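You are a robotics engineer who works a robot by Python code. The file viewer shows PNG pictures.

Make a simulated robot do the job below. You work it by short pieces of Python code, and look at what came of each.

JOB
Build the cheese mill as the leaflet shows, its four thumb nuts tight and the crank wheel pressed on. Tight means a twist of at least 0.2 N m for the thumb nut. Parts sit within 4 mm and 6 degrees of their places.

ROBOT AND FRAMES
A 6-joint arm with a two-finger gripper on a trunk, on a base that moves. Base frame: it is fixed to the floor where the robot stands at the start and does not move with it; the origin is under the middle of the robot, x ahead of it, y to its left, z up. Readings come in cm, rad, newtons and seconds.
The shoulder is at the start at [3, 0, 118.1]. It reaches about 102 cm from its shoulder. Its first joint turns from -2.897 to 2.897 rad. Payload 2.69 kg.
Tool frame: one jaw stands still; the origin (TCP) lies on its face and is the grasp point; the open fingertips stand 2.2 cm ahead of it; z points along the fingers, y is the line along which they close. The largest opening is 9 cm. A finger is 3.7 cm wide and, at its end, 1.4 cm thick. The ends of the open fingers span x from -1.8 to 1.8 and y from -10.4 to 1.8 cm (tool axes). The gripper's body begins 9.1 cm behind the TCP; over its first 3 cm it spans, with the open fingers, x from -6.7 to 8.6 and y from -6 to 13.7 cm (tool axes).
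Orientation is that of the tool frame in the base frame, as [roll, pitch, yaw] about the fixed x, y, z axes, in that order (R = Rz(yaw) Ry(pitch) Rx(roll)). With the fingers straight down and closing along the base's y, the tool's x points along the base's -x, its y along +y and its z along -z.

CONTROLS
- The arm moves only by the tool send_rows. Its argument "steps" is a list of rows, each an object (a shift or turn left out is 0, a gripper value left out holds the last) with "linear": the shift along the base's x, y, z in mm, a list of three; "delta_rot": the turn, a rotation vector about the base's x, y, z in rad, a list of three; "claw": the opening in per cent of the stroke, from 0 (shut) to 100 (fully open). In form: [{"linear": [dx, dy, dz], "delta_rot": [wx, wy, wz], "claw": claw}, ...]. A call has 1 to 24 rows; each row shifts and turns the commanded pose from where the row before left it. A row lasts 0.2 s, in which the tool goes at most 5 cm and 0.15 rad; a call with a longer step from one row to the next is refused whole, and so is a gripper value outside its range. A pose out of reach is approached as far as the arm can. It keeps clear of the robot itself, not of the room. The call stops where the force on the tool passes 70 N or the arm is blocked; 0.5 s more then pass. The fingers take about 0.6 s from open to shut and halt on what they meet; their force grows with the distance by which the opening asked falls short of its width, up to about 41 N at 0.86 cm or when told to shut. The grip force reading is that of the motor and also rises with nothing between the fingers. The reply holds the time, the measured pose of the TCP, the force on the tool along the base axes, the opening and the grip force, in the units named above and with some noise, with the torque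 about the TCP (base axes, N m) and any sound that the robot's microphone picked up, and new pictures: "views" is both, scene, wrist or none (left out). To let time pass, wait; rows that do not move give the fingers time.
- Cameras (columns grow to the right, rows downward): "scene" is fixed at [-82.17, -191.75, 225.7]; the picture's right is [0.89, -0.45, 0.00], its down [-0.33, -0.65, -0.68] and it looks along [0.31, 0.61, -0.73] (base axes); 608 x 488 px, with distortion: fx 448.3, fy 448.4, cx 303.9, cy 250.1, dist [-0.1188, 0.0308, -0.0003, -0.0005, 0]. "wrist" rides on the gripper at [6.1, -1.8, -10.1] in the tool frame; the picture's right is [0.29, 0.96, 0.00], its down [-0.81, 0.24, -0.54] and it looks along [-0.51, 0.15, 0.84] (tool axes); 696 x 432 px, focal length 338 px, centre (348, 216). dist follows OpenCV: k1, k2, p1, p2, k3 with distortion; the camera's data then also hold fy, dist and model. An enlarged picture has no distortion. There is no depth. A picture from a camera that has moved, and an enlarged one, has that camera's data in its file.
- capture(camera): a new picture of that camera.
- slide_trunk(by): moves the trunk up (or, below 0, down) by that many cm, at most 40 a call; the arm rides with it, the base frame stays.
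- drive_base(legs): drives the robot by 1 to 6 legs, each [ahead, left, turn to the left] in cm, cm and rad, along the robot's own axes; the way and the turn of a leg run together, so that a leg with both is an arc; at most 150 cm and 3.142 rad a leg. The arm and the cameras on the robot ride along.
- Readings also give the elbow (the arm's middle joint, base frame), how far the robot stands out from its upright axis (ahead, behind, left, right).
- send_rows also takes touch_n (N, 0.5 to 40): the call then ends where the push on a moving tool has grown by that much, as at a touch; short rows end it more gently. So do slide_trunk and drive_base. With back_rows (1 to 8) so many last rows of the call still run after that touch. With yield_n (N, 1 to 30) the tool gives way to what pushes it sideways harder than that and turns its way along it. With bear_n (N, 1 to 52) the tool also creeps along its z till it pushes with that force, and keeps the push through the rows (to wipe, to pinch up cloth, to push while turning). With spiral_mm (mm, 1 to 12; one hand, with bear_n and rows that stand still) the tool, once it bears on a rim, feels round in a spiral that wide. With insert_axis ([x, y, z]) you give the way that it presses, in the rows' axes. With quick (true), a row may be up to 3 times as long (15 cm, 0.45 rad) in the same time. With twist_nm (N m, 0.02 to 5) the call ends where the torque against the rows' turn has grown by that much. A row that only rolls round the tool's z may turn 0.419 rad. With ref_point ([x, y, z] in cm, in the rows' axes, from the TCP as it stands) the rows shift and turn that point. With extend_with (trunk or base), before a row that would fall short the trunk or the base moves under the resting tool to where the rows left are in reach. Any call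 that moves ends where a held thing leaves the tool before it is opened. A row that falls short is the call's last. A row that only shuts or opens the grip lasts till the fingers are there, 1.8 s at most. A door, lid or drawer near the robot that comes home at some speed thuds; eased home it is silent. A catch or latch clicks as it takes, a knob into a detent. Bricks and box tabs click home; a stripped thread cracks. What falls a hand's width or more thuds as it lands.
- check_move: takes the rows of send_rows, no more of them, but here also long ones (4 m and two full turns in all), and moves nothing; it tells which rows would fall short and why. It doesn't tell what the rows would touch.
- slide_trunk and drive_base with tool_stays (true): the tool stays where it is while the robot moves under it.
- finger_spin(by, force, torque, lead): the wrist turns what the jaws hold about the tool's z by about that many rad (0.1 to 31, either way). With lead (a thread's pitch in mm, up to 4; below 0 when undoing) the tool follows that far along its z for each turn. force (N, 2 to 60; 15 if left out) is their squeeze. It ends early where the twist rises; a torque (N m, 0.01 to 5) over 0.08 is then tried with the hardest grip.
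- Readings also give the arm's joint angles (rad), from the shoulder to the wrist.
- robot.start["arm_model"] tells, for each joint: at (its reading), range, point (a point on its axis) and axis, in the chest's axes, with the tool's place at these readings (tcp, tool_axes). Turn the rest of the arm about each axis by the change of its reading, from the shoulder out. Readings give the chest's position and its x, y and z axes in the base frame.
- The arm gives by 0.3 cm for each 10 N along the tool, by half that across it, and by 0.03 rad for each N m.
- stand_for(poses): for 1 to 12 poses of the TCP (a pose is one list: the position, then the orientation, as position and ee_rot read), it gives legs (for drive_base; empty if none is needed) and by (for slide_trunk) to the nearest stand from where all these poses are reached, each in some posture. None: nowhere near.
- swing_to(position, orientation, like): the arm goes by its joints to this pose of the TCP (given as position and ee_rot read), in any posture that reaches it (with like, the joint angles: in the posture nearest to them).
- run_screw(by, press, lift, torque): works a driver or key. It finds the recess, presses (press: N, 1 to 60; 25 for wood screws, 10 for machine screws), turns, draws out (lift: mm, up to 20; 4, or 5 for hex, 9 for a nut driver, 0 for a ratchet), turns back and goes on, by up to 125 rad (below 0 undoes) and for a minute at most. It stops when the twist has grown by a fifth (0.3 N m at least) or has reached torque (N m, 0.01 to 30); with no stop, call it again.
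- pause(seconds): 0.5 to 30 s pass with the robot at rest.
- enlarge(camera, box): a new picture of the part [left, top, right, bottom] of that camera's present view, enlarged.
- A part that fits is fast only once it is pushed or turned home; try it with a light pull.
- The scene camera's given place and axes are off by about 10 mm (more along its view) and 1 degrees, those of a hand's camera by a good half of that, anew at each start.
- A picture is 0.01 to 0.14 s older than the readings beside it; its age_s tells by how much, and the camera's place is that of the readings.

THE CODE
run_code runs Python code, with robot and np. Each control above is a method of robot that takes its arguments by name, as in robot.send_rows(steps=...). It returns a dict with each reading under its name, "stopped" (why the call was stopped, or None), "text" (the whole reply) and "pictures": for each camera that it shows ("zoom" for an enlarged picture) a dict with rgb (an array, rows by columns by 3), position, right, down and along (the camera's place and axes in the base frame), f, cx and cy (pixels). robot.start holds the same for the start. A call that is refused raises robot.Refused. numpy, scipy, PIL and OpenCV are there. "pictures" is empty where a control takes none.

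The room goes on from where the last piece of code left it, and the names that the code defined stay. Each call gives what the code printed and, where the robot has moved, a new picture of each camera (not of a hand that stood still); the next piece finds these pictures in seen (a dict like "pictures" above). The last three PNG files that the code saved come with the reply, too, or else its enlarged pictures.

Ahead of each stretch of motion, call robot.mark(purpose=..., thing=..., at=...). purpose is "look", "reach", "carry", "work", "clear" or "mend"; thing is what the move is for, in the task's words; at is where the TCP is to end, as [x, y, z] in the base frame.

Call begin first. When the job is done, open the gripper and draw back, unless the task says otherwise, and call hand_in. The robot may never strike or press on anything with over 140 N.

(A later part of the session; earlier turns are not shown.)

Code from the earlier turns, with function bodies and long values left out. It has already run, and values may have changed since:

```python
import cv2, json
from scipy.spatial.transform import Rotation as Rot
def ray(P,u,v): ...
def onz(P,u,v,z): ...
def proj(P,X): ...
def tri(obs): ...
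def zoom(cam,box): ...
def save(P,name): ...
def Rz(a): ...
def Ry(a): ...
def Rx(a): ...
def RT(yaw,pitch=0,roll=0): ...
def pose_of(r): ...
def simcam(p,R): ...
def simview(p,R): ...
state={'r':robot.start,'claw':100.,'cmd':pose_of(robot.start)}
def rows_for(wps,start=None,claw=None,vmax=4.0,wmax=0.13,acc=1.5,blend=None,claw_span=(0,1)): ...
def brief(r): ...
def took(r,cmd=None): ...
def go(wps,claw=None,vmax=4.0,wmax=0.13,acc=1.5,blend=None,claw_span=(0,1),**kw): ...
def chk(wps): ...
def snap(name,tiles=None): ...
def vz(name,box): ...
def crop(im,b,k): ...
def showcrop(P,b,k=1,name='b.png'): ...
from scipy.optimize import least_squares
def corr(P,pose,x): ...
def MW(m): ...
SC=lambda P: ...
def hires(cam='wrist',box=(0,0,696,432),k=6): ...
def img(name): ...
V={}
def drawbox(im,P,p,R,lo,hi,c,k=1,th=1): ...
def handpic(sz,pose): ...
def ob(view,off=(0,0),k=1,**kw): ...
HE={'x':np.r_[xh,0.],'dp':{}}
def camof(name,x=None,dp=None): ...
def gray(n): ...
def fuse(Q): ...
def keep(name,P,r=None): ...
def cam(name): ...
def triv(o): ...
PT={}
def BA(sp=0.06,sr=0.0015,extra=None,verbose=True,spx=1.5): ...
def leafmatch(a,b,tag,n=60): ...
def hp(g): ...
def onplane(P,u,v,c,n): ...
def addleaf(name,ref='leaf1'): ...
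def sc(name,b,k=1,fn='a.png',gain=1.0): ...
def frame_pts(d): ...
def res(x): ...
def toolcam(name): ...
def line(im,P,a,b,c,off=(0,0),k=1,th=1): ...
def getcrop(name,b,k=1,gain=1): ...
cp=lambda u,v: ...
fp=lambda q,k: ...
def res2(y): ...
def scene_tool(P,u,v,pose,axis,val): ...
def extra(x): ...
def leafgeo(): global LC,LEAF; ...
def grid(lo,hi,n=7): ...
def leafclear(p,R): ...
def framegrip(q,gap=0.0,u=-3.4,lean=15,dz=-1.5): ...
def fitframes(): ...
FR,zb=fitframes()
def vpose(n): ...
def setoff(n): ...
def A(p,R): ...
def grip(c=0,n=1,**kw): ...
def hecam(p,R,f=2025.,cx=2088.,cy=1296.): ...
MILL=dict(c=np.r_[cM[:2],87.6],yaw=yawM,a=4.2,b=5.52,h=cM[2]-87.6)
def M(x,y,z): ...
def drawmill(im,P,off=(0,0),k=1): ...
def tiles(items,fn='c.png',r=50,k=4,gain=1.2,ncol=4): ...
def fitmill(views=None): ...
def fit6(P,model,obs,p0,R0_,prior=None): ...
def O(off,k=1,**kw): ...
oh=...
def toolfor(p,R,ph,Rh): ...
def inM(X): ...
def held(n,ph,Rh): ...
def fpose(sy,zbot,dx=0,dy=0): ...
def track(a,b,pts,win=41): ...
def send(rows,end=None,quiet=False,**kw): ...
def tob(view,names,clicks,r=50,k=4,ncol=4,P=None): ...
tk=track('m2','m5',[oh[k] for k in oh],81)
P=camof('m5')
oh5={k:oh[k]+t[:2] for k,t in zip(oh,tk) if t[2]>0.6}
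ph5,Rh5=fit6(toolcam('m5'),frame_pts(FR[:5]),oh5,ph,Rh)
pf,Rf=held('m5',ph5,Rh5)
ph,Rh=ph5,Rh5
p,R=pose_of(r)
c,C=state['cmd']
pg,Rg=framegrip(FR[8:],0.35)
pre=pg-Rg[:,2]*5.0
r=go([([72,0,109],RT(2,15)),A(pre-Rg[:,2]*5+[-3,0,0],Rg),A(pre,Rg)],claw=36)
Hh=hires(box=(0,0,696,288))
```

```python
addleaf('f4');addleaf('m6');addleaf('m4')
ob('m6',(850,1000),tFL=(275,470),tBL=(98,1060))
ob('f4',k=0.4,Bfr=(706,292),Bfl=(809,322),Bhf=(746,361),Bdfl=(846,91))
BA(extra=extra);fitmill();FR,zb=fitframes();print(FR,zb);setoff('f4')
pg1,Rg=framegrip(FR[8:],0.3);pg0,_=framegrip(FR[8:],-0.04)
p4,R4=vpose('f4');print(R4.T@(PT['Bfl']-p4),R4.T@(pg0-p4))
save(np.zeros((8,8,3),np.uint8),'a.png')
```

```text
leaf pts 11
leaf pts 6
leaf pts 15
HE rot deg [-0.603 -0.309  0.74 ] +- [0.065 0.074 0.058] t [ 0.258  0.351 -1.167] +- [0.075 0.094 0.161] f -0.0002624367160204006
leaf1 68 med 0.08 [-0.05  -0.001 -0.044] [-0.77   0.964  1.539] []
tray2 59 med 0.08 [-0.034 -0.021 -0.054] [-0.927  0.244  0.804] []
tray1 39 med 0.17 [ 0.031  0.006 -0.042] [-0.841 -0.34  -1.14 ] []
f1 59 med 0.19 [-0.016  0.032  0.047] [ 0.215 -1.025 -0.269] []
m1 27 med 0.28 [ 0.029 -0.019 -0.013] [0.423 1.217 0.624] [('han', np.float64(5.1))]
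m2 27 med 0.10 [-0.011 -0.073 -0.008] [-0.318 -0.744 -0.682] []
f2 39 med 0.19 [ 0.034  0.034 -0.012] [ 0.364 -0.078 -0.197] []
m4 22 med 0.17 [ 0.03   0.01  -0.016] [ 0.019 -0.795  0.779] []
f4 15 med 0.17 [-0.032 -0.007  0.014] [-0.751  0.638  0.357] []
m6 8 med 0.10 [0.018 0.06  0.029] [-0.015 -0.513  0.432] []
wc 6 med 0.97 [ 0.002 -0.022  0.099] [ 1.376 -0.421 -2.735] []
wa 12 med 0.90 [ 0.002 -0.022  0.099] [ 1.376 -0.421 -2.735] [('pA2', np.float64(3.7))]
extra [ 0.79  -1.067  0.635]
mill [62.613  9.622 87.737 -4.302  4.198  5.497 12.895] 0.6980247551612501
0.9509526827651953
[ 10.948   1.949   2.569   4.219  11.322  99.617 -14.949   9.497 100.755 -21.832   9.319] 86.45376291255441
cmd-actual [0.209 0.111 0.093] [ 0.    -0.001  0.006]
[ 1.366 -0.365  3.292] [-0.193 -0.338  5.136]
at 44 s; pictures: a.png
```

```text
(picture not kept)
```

```python
r=go([A(pg1-Rg[:,2]*1.0,Rg),A(pg0,Rg)],vmax=2,acc=0.8,blend=0.8)
r=grip(0)
assert 1.7<r['grip_width']<2.2
pF=np.r_[FR[8:10],zb+FR[4]];ph0=Rg.T@(pF-pg0);Rh0=Rg.T@Rz(FR[10]);ph,Rh=ph0,Rh0
state['off']=(np.array([0.09,0.17,0.1]),Rot.from_rotvec([0.0,0.0,-0.004]).as_matrix())
robot.mark(purpose='carry',thing='side frame',at=list(fpose(-1,0)[0]))
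c=state['cmd'][0];hv=fpose(-1,MILL['h']+3.8)
r=go([(c+[0,0,6],state['cmd'][1]),([88,-20,112],RT(7,15)),([70,-6,115],RT(0,15)),hv],acc=1.0,blend=4)
Hh=hires();keep('m7',Hh);addleaf('m7')
save(cv2.resize(Hh['rgb'],None,fx=0.4,fy=0.4,interpolation=cv2.INTER_AREA),'a.png')
sc('m7',(1500,150,2300,2050),1,'b.png',1.5)
P=camof('m7');NM=('tFR','tFL','tBL','cBL','sL2','sR2','cFL')
tiles([('m7',proj(P,PT[k])[0]) for k in NM if 0<proj(P,PT[k])[0][1]<2500 and 0<proj(P,PT[k])[0][0]<4176]);print([(k,proj(P,PT[k])[0]) for k in NM])
```

```text
t 45.1 pos [97.4, -21.45, 96.31] rot [-3.139, 0.26, -2.972] F [-0.1, -1.1, -0.1] T [-0.02, 0.0, -0.02] w 3.22 ff 0.1 STOP: None
t 46.2 pos [97.32, -21.56, 96.39] rot [-3.138, 0.263, -2.975] F [-0.1, -1.4, 0.9] T [-0.14, -0.04, -0.01] w 1.96 ff 40.8 STOP: None
t 50.3 pos [58.84, 5.48, 114.16] rot [-3.139, 0.264, 3.06] F [-0.3, 0.5, -1.0] T [0.0, 0.06, -0.01] w 1.96 ff 40.6 STOP: None
leaf pts 14
[('tFR', array([2049.583,  227.64 ])), ('tFL', array([2983.377,  520.   ])), ('tBL', array([2644.877, 1057.185])), ('cBL', array([2696.888,  803.834])), ('sL2', array([2393.804,  693.125])), ('sR2', array([2093.068,  608.634])), ('cFL', array([3168.769,   -8.689]))]
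at 50 s; pictures: scene, wrist, a.png, b.png, c.png
```

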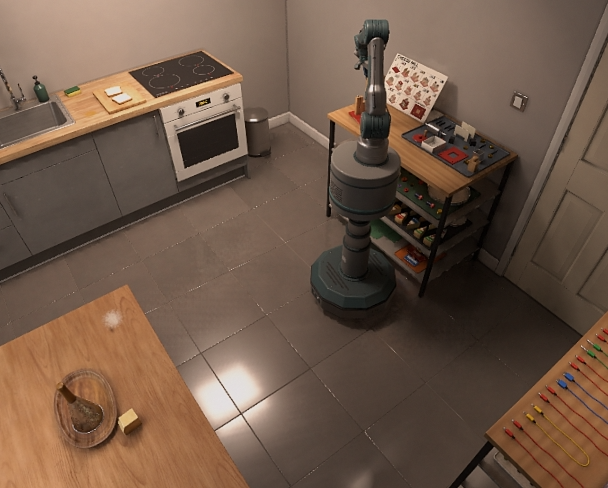

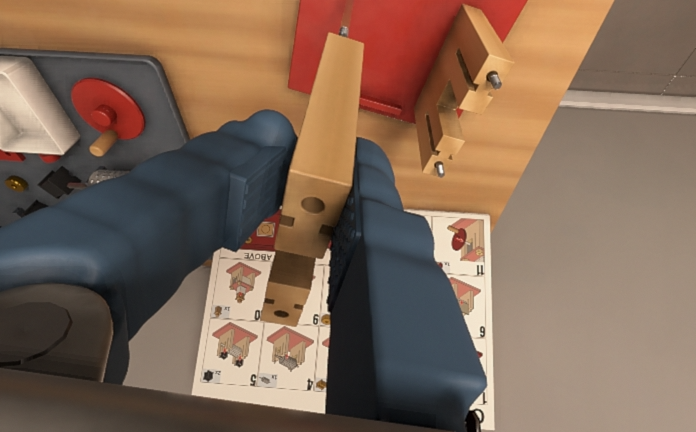

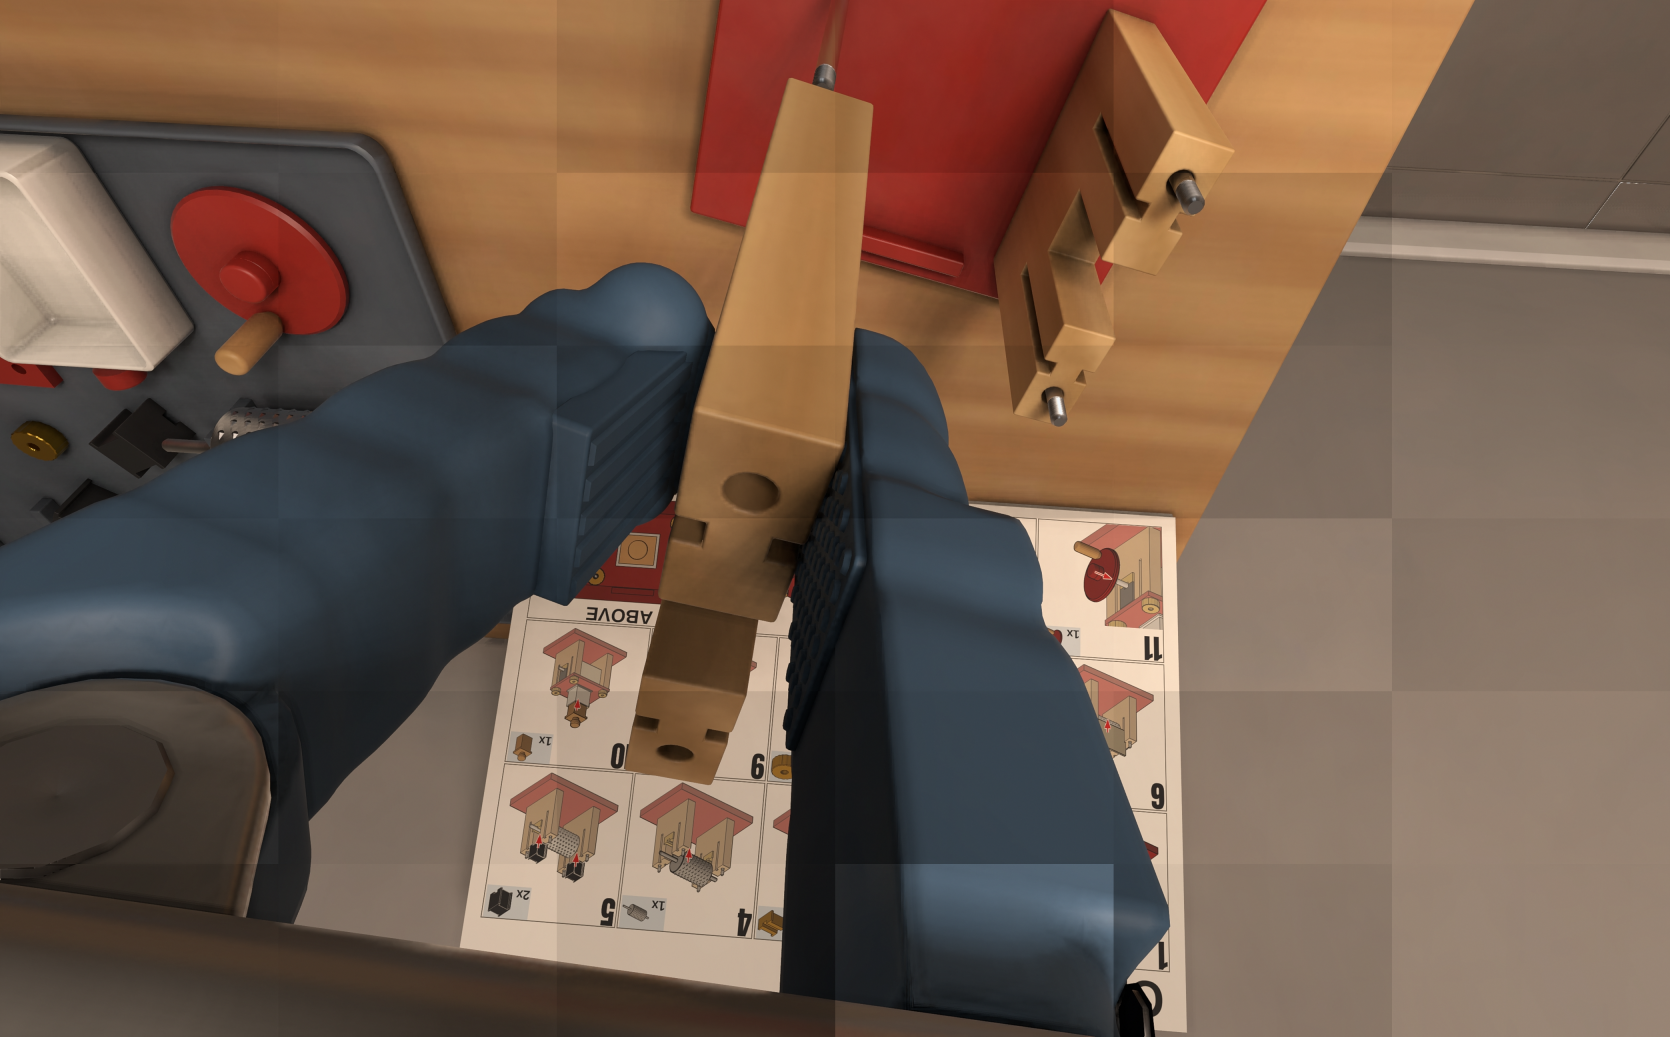

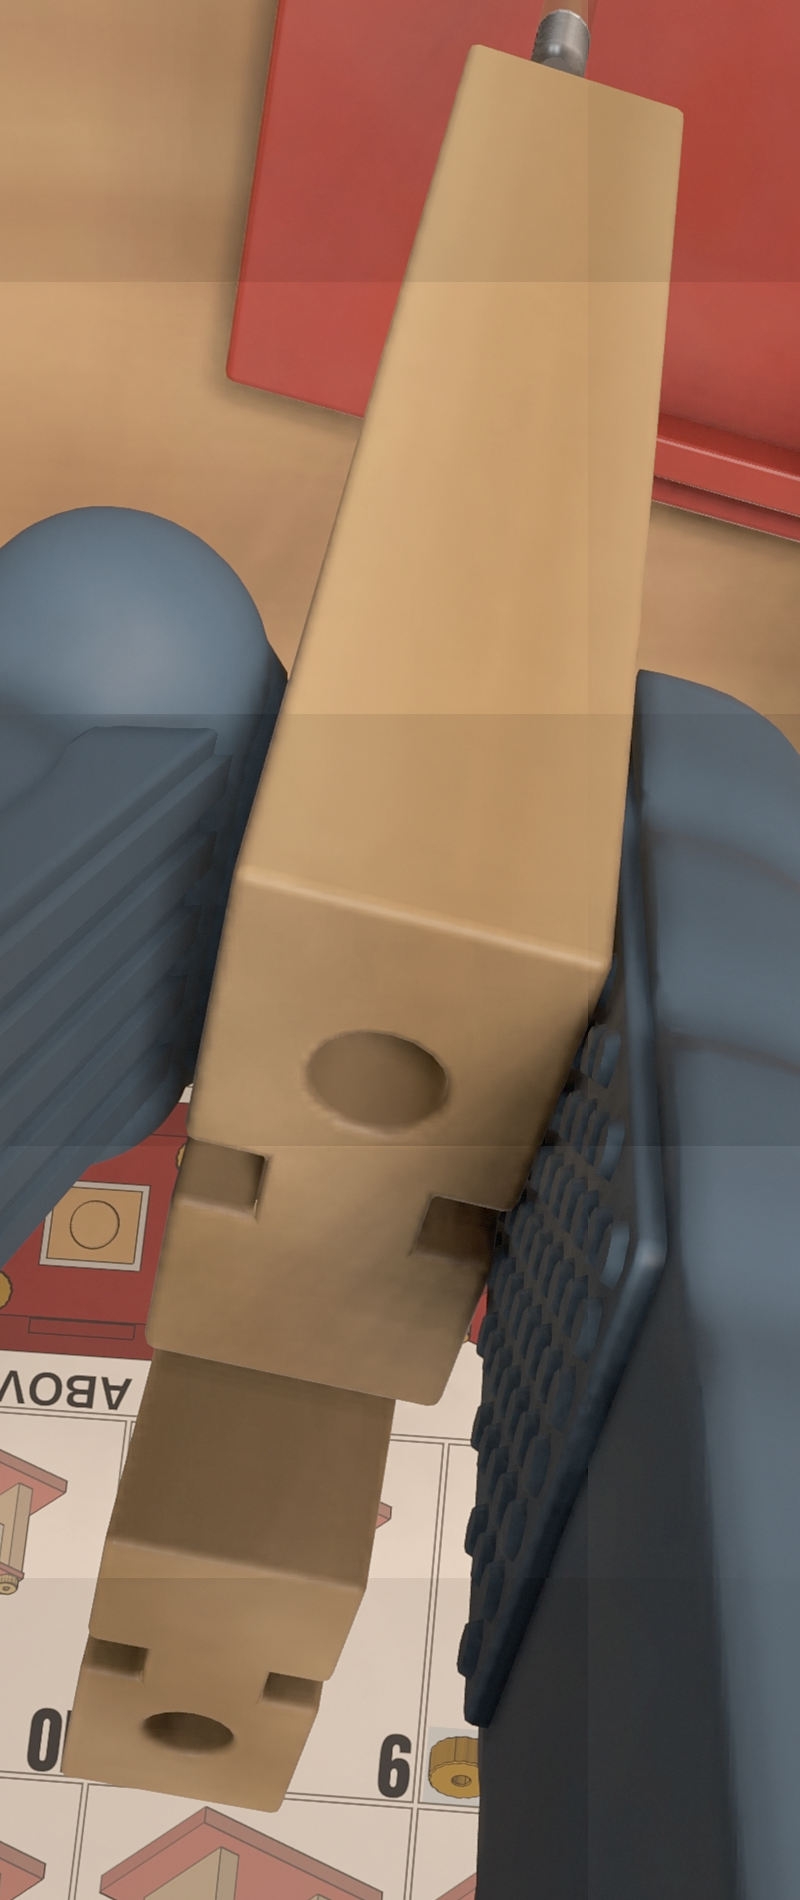

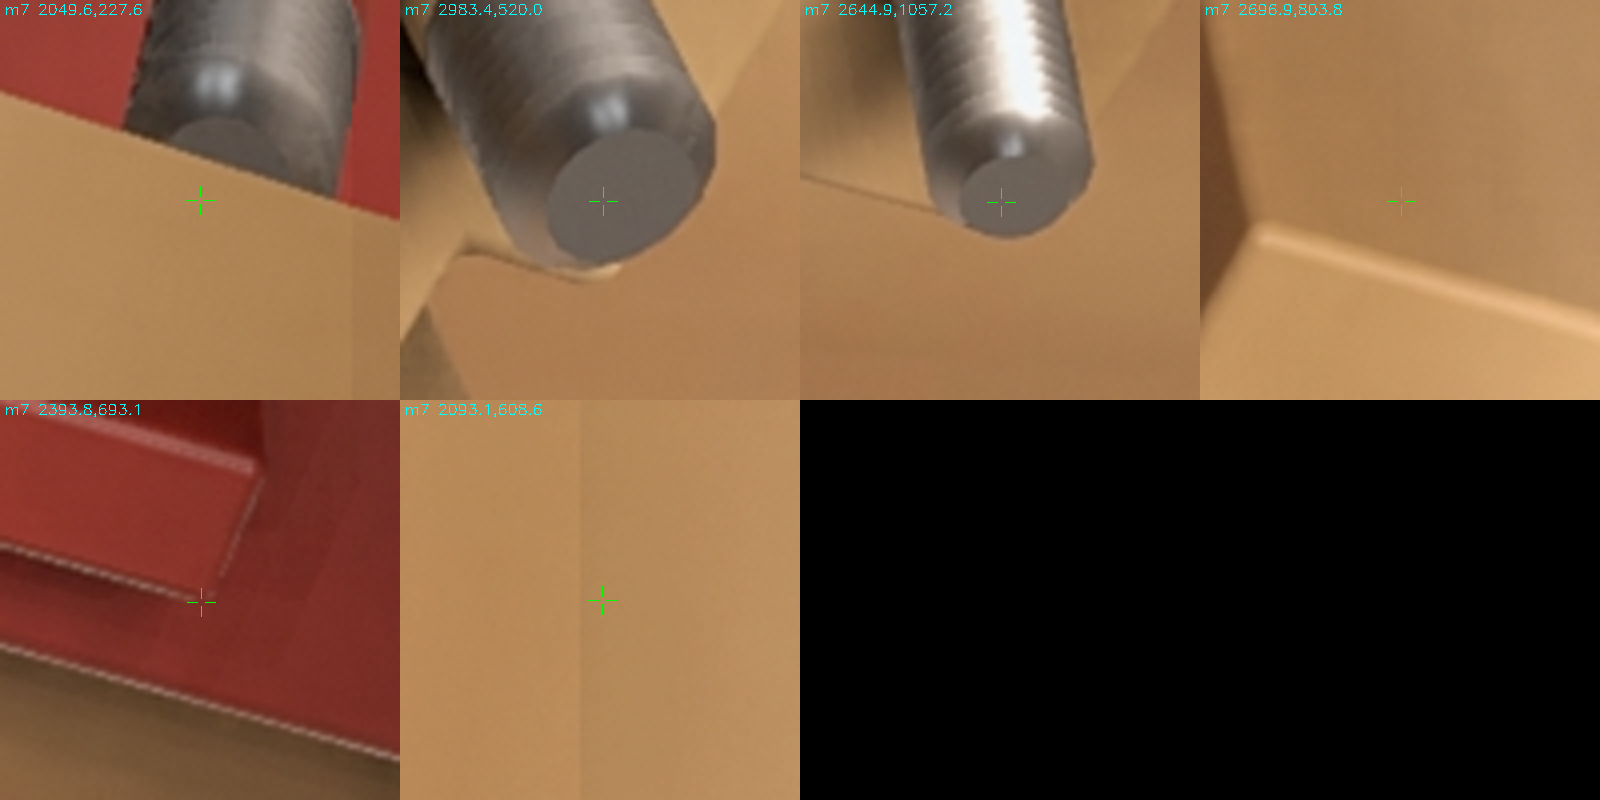

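```python
tob('m7',('tFR','tFL','tBL','sL2'),[(222,192),(622,196),(1016,197),(211,600)]);ob('m7',(1500,150),cBR=(226,378))
BA(extra=extra,verbose=False);fitmill();print(HE['x'],HE['dp']['m7'])
oh=O((1500,150),fr=(238,874),fl=(610,966),nfr=(145,1345),nfl=(439,1407),nbr=(108,1541),nbl=(365,1588),br=(62,1773),bl=(279,1813),hf=(376,1082),hb=(188,1731),dfr=(472,42),dfl=(684,110))
ph,Rh=fit6(toolcam('m7'),frame_pts(FR[:5]),oh,ph0,Rh0);print(ph,np.degrees(Rot.from_matrix(Rh@Rh0.T).as_rotvec()))
pf,Rf=held('m7',ph,Rh)
for sx in (-1,1): print('hole bottom',inM(pf+Rf@[sx*FR[3],0,-FR[4]]),'top',inM(pf+Rf@[sx*FR[3],0,0]))
for k in ('tFL','tBL','tFR','tBR'): print(k,inM(PT[k]))
setoff('m7')
r=go([fpose(-1,MILL['h']+0.5,-0.02),fpose(-1,MILL['h']-2.2,-0.02)],vmax=0.6,acc=0.4,touch_n=4)
p,R=pose_of(r);print(inM(p+R@ph+R@Rh@[0,0,-FR[4]]))
```

```text
mill [62.627  9.632 87.711 -4.312  4.199  5.496 12.899] 0.6620769129946719
[-0.01  -0.005  0.013  0.245  0.357 -1.14  -0.   ] [ 0.014 -0.044  0.007  0.    -0.    -0.   ]
fit 0.8976860715199185 2.9259146577960564
[-3.625 -0.852 -0.468] [-0.136  0.252  0.008]
hole bottom [-4.326 -5.363 16.527] top [-4.285 -5.362 27.849]
hole bottom [ 4.112 -5.422 16.496] top [ 4.153 -5.421 27.818]
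tFL [-4.197  5.496 12.894]
tBL [ 4.195  5.497 12.916]
tFR [-4.19  -5.505 12.872]
tBR [ 4.194 -5.496 12.901]
cmd-actual [0.112 0.111 0.204] [0.003 0.001 0.004]
t 53.2 pos [58.91, 5.41, 108.39] rot [-3.138, 0.268, 3.07] F [0.4, 1.7, -1.5] T [0.06, 0.06, 0.0] w 1.96 ff 40.7 STOP: None
[ 0.005 -5.341 10.77 ]
at 53 s; pictures: scene, wrist
```

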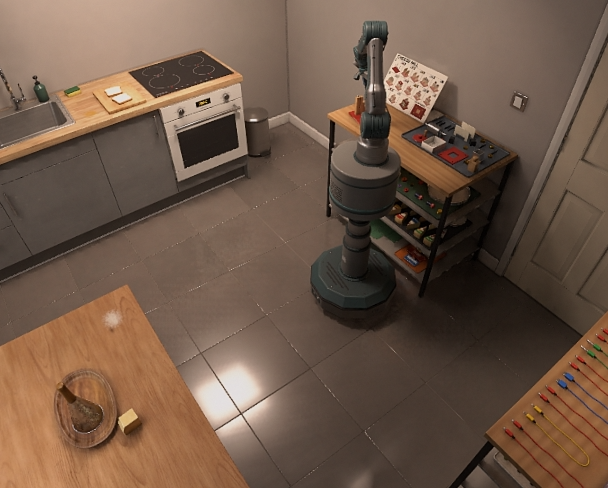

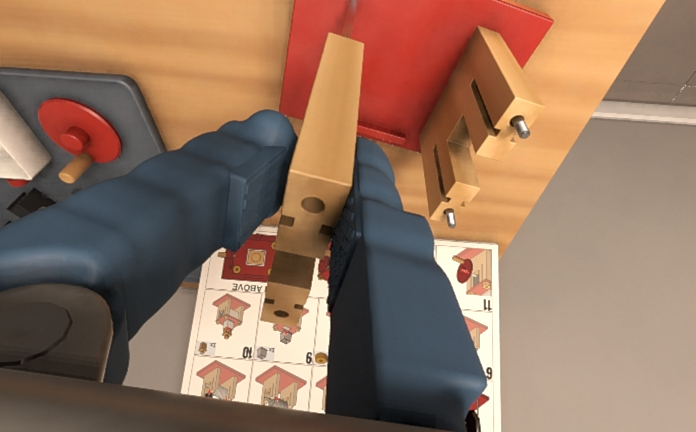

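```python
r=go([fpose(-1,-0.4,-0.02)],vmax=0.8,acc=0.4,touch_n=8)
p,R=pose_of(r);print(inM(p+R@ph+R@Rh@[0,0,-FR[4]]))
Hh=hires();keep('m8',Hh)
sc('m8',(2500,0,4176,1900),0.8,'a.png',1.2)
sc('f4',(0,350,600,800),2,'b.png',1.8)
sc('tray1',(1230,880,1530,1110),4,'c.png',1.8)
```

```text
t 58.6 pos [58.91, 5.25, 97.67] rot [-3.136, 0.266, 3.07] F [0.2, -0.9, -0.5] T [0.01, 0.05, -0.01] w 1.96 ff 41.1 STOP: stopped in row 16: the force on the tool changed by as much as was asked; the commanded pose now lies on the row's line, as far along as the tool got
[-0.003 -5.521  0.045]
at 59 s; pictures: scene, wrist, a.png, b.png, c.png
```

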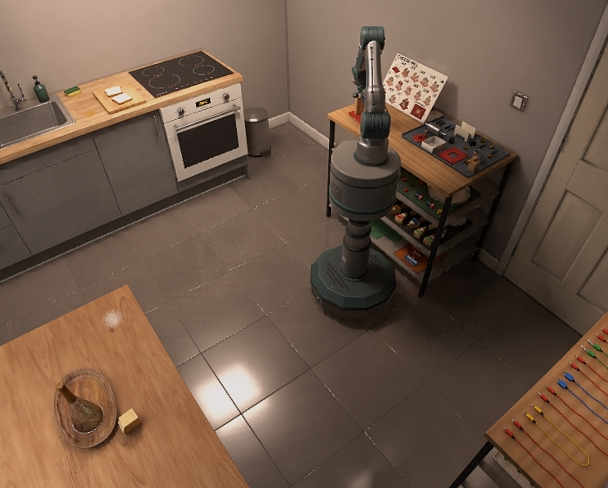

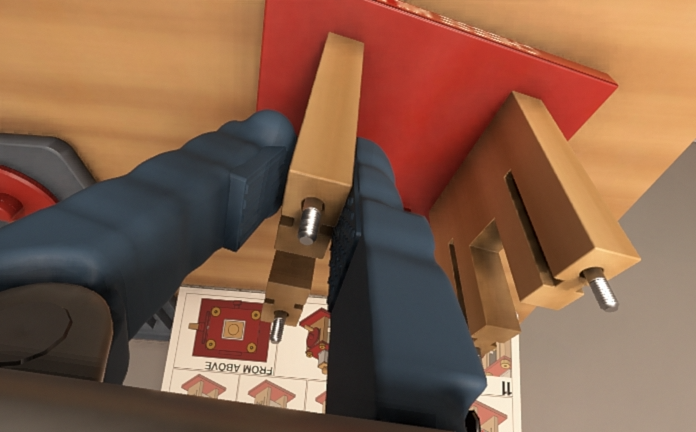

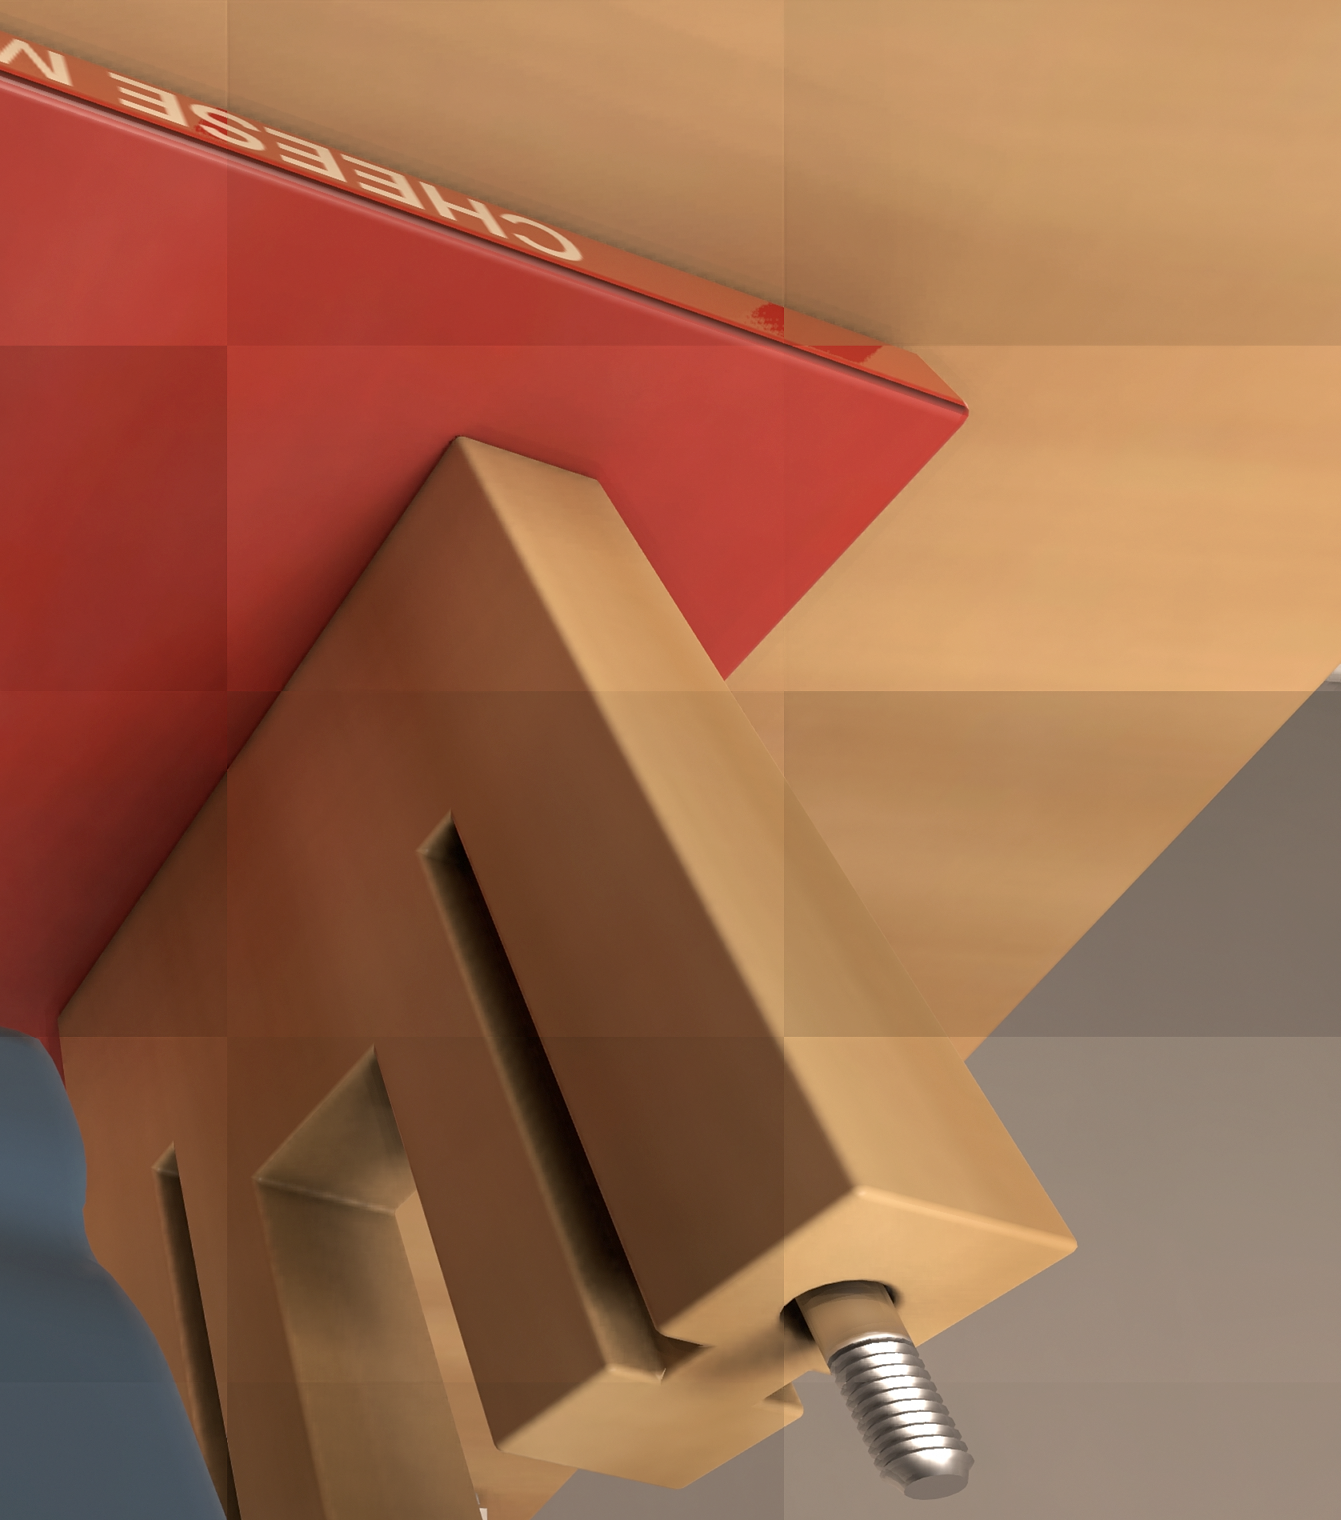

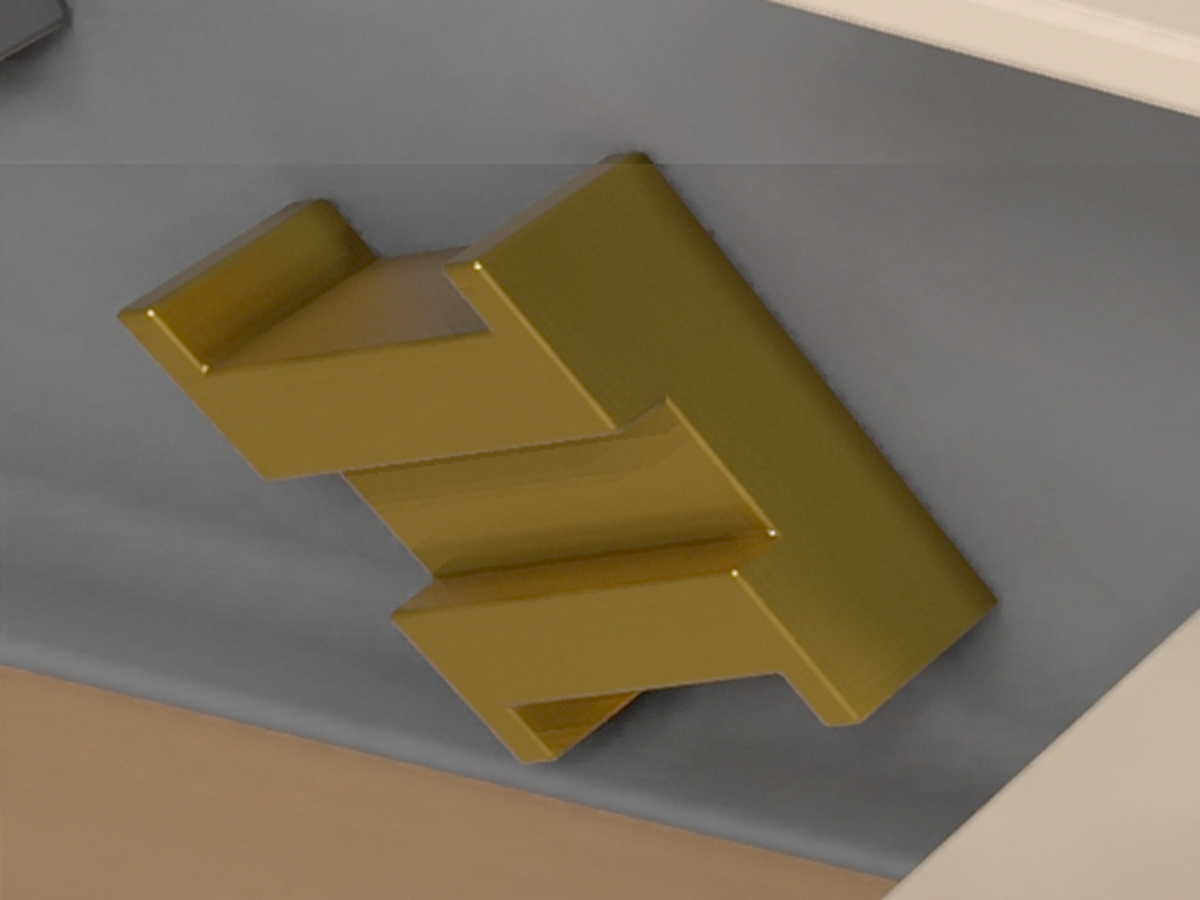

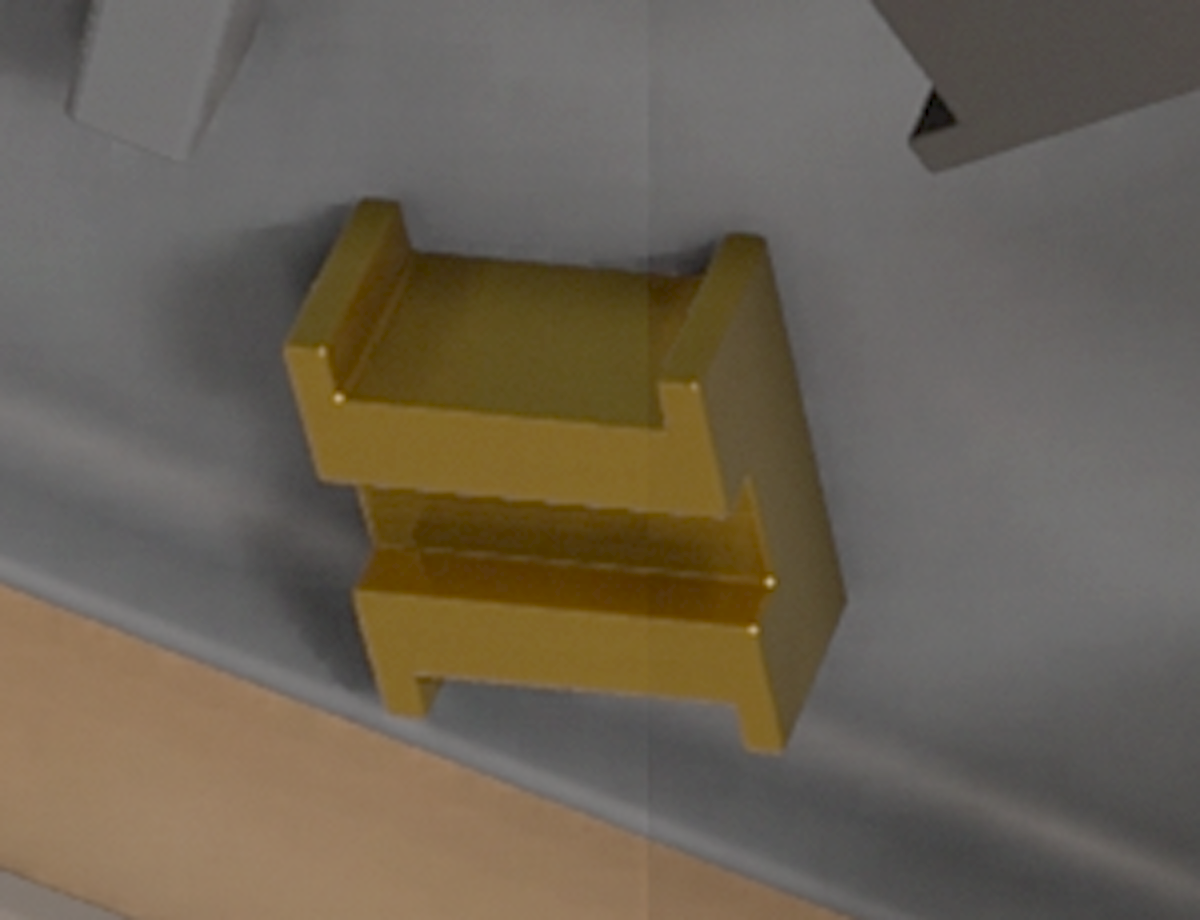

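```python
ob('m8',(2500,0),0.8,tFL=(936,1481),cFL=(969,411));addleaf('m8')
ob('m8',k=1/6,tFR=(305.5,241),tBR=(275,342))
BA(extra=extra,verbose=False);fitmill();print(HE['x'],HE['dp']['m8'])
def onM(view,uv,axis,val):
    o,d=ray(camof(view),*uv);o=inM(o);d=Rz(MILL['yaw']).T@d;return o+d*(val-o[axis])/d[axis]
q=lambda u,v:(2500+u/.8,v/.8)
tF=onM('m8',q(860,1190),2,FR[4]);print('top corner',tF,onM('m8',q(1078,1246),2,FR[4]),'bottom',onM('m8',q(459,434),2,0),onM('m8',q(58,1018),2,0))
for n,uv in dict(nb_f=(375,1045),nb_b=(256,1180),g1=(452,811),g2=(418,852),gb1=(175,1142),gb2=(152,1167),gt1=(660,1337),gt2=(606,1365),nt=(497,1449)).items(): print(n,onM('m8',q(*uv),1,tF[1]))
print('groove inner',onM('m8',q(665,1378),2,FR[4]))
def brass_pts(d):
    X,Y,Hb,Xb,Yi,c,dc=d;o={}
    for sx,a in ((-1,'f'),(1,'b')):
        for sy,b in ((-1,'r'),(1,'l')):
            o[a+b]=(sx*X/2,sy*Y/2,Hb);o[a+b+'i']=(sx*X/2,sy*Yi/2,Hb);o[a+b+'k']=(sx*Xb/2,sy*Yi/2,Hb);o[a+b+'c']=(sx*c/2,sy*Y/2,Hb);o[a+b+'d']=(sx*c/2,sy*Y/2,Hb-dc);o[a+b+'0']=(sx*X/2,sy*Y/2,0);o[a+b+'i0']=(sx*X/2,sy*Yi/2,0)
    return o
b1=[('f4',O((0,350),2,fr=(116,316),fri=(153,311),frk=(206,372),flk=(494,331),fli=(444,268),fl=(480,263),frc=(270,481),flc=(619,431),brc=(389,616),blc=(738,573),br=(524,764),bri=(558,760),brk=(511,707),blk=(779,672),bli=(826,726),bl=(862,722),fl0=(645,151),bl0=(998,602),bld=(775,534),fld=(668,397))),
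('tray1',O((1230,880),4,fr=(284,346),fri=(326,349),frk=(338,399),flk=(664,427),fli=(659,380),fl=(698,384),frc=(317,480),flc=(727,519),brc=(355,592),blc=(757,630),br=(386,715),bl=(783,754),fl0=(767,236),bl0=(847,602),fr0=(360,199)))]
def fitobj(model,d0,q0,obs,fixd=False,z=None):
    nd=len(d0)
    def res(x):
        m=model(d0 if fixd else x[4:]);out=[]
        for vn,o in obs:
            P=camof(vn)
            for k,uv in o.items(): out+=list((proj(P,x[:3]+Rz(x[3])@m[k])[0]-uv)*2025/P['f'])
        if z is not None: out.append((x[2]-z)/0.02)
        return out
    s=least_squares(res,np.r_[q0,[] if fixd else d0],loss='soft_l1',f_scale=2);print('res',np.abs(s.fun).mean(),np.abs(s.fun).max(),s.x);return s.x[:4],(np.array(d0) if fixd else s.x[4:])
qB1,dB=fitobj(brass_pts,[3.1,2.6,1.5,2.4,2.1,0.85,0.5],[109,-41,86.4,35],b1)
b2=[('wa',O((0,0),fr=(305,136),fl=(346,140),bl=(350,171),br=(312,168),fl0=(354,125),bl0=(361,156)))]
qB2,_=fitobj(brass_pts,dB,[86,-55,86.4,10],b2,True,qB1[2])
sc('wa',(270,90,400,200),8,'a.png',1.8)
```

```text
leaf pts 13
mill [62.617  9.623 87.701 -4.238  4.195  5.502 12.907] 0.8365099646120536
[-0.01  -0.005  0.013  0.241  0.353 -1.14  -0.001] [ 0.024  0.018  0.009  0.001 -0.001  0.   ]
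top corner [-5.377  4.523 11.322] [-5.372  6.475 11.322] bottom [-5.443  4.454  0.   ] [5.481 4.452 0.   ]
nb_f [-1.182  4.523  6.291]
nb_b [1.388 4.523 6.368]
g1 [-3.302  4.523  4.59 ]
g2 [-2.674  4.523  4.595]
gb1 [2.923 4.523 4.602]
gb2 [3.573 4.523 4.566]
gt1 [-3.282  4.523 11.361]
gt2 [-2.666  4.523 11.282]
nt [-1.173  4.523 11.336]
groove inner [-2.722  5.048 11.322]
res 0.6088277003085424 2.6591755730388855 [109.542 -41.544  86.212  33.588   3.161   2.673   1.541   2.364   2.13    0.956   0.457]
res 1.3235440336964541 4.1588136304141035 [ 86.096 -53.85   86.21    5.502]
at 59 s; pictures: a.png
```

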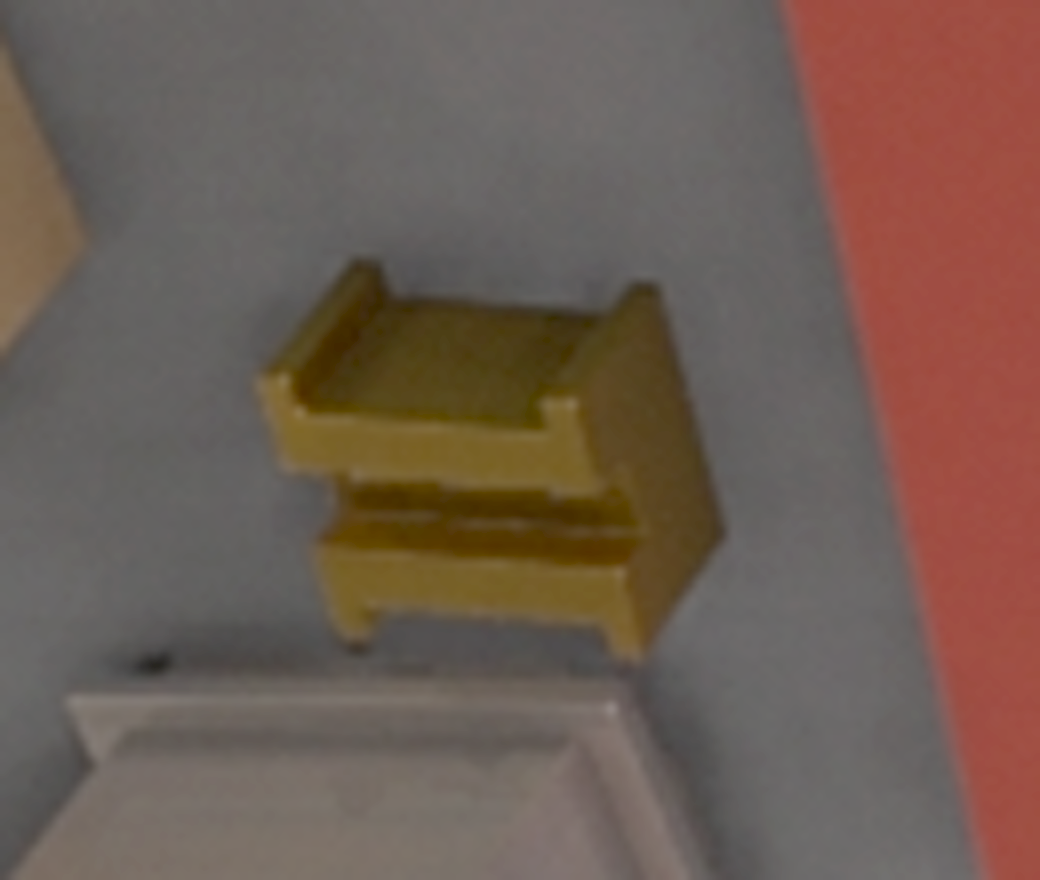

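```python
T=toolcam('f1')
sil={1.96:[(1500+u,150+v) for u,v in [(0,545),(50,515),(105,506),(170,520),(230,570),(262,630)]],3.84:[(700+u,v) for u,v in [(470,632),(520,588),(600,564),(690,587),(750,645),(785,710)]],9.01:[(u/.4,v/.4) for u,v in [(0,160),(55,140),(120,160),(170,205)]]}
for w,ps in sil.items():
    D=np.array([ray(T,*p)[1] for p in ps]);n=np.linalg.lstsq(D,np.ones(len(D)),rcond=None)[0];ca=1/np.linalg.norm(n);ax=n*ca;sa=np.sqrt(1-ca*ca)
    L_=(0.1-w-T['position'][1])/(ax[1]+sa);print(w,'centre',T['position']+ax*L_,'r',L_*sa)
sz=hires('scene',(425,115,526,196));s_t2=sz
save(cv2.resize(np.clip(sz['rgb']*1.6,0,255).astype(np.uint8),None,fx=2.5,fy=2.5,interpolation=cv2.INTER_CUBIC),'a.png')
save(getcrop('wa',(100,40,420,320),4,1.4),'b.png')
```

```text
1.96 centre [ 2.717 -2.551 -2.301] r 0.6910766318173466
3.84 centre [ 1.481 -4.693  0.817] r 0.9527169747258717
9.01 centre [ 1.403 -9.827 -0.444] r 0.9174107089348084
at 59 s; pictures: a.png, b.png
```

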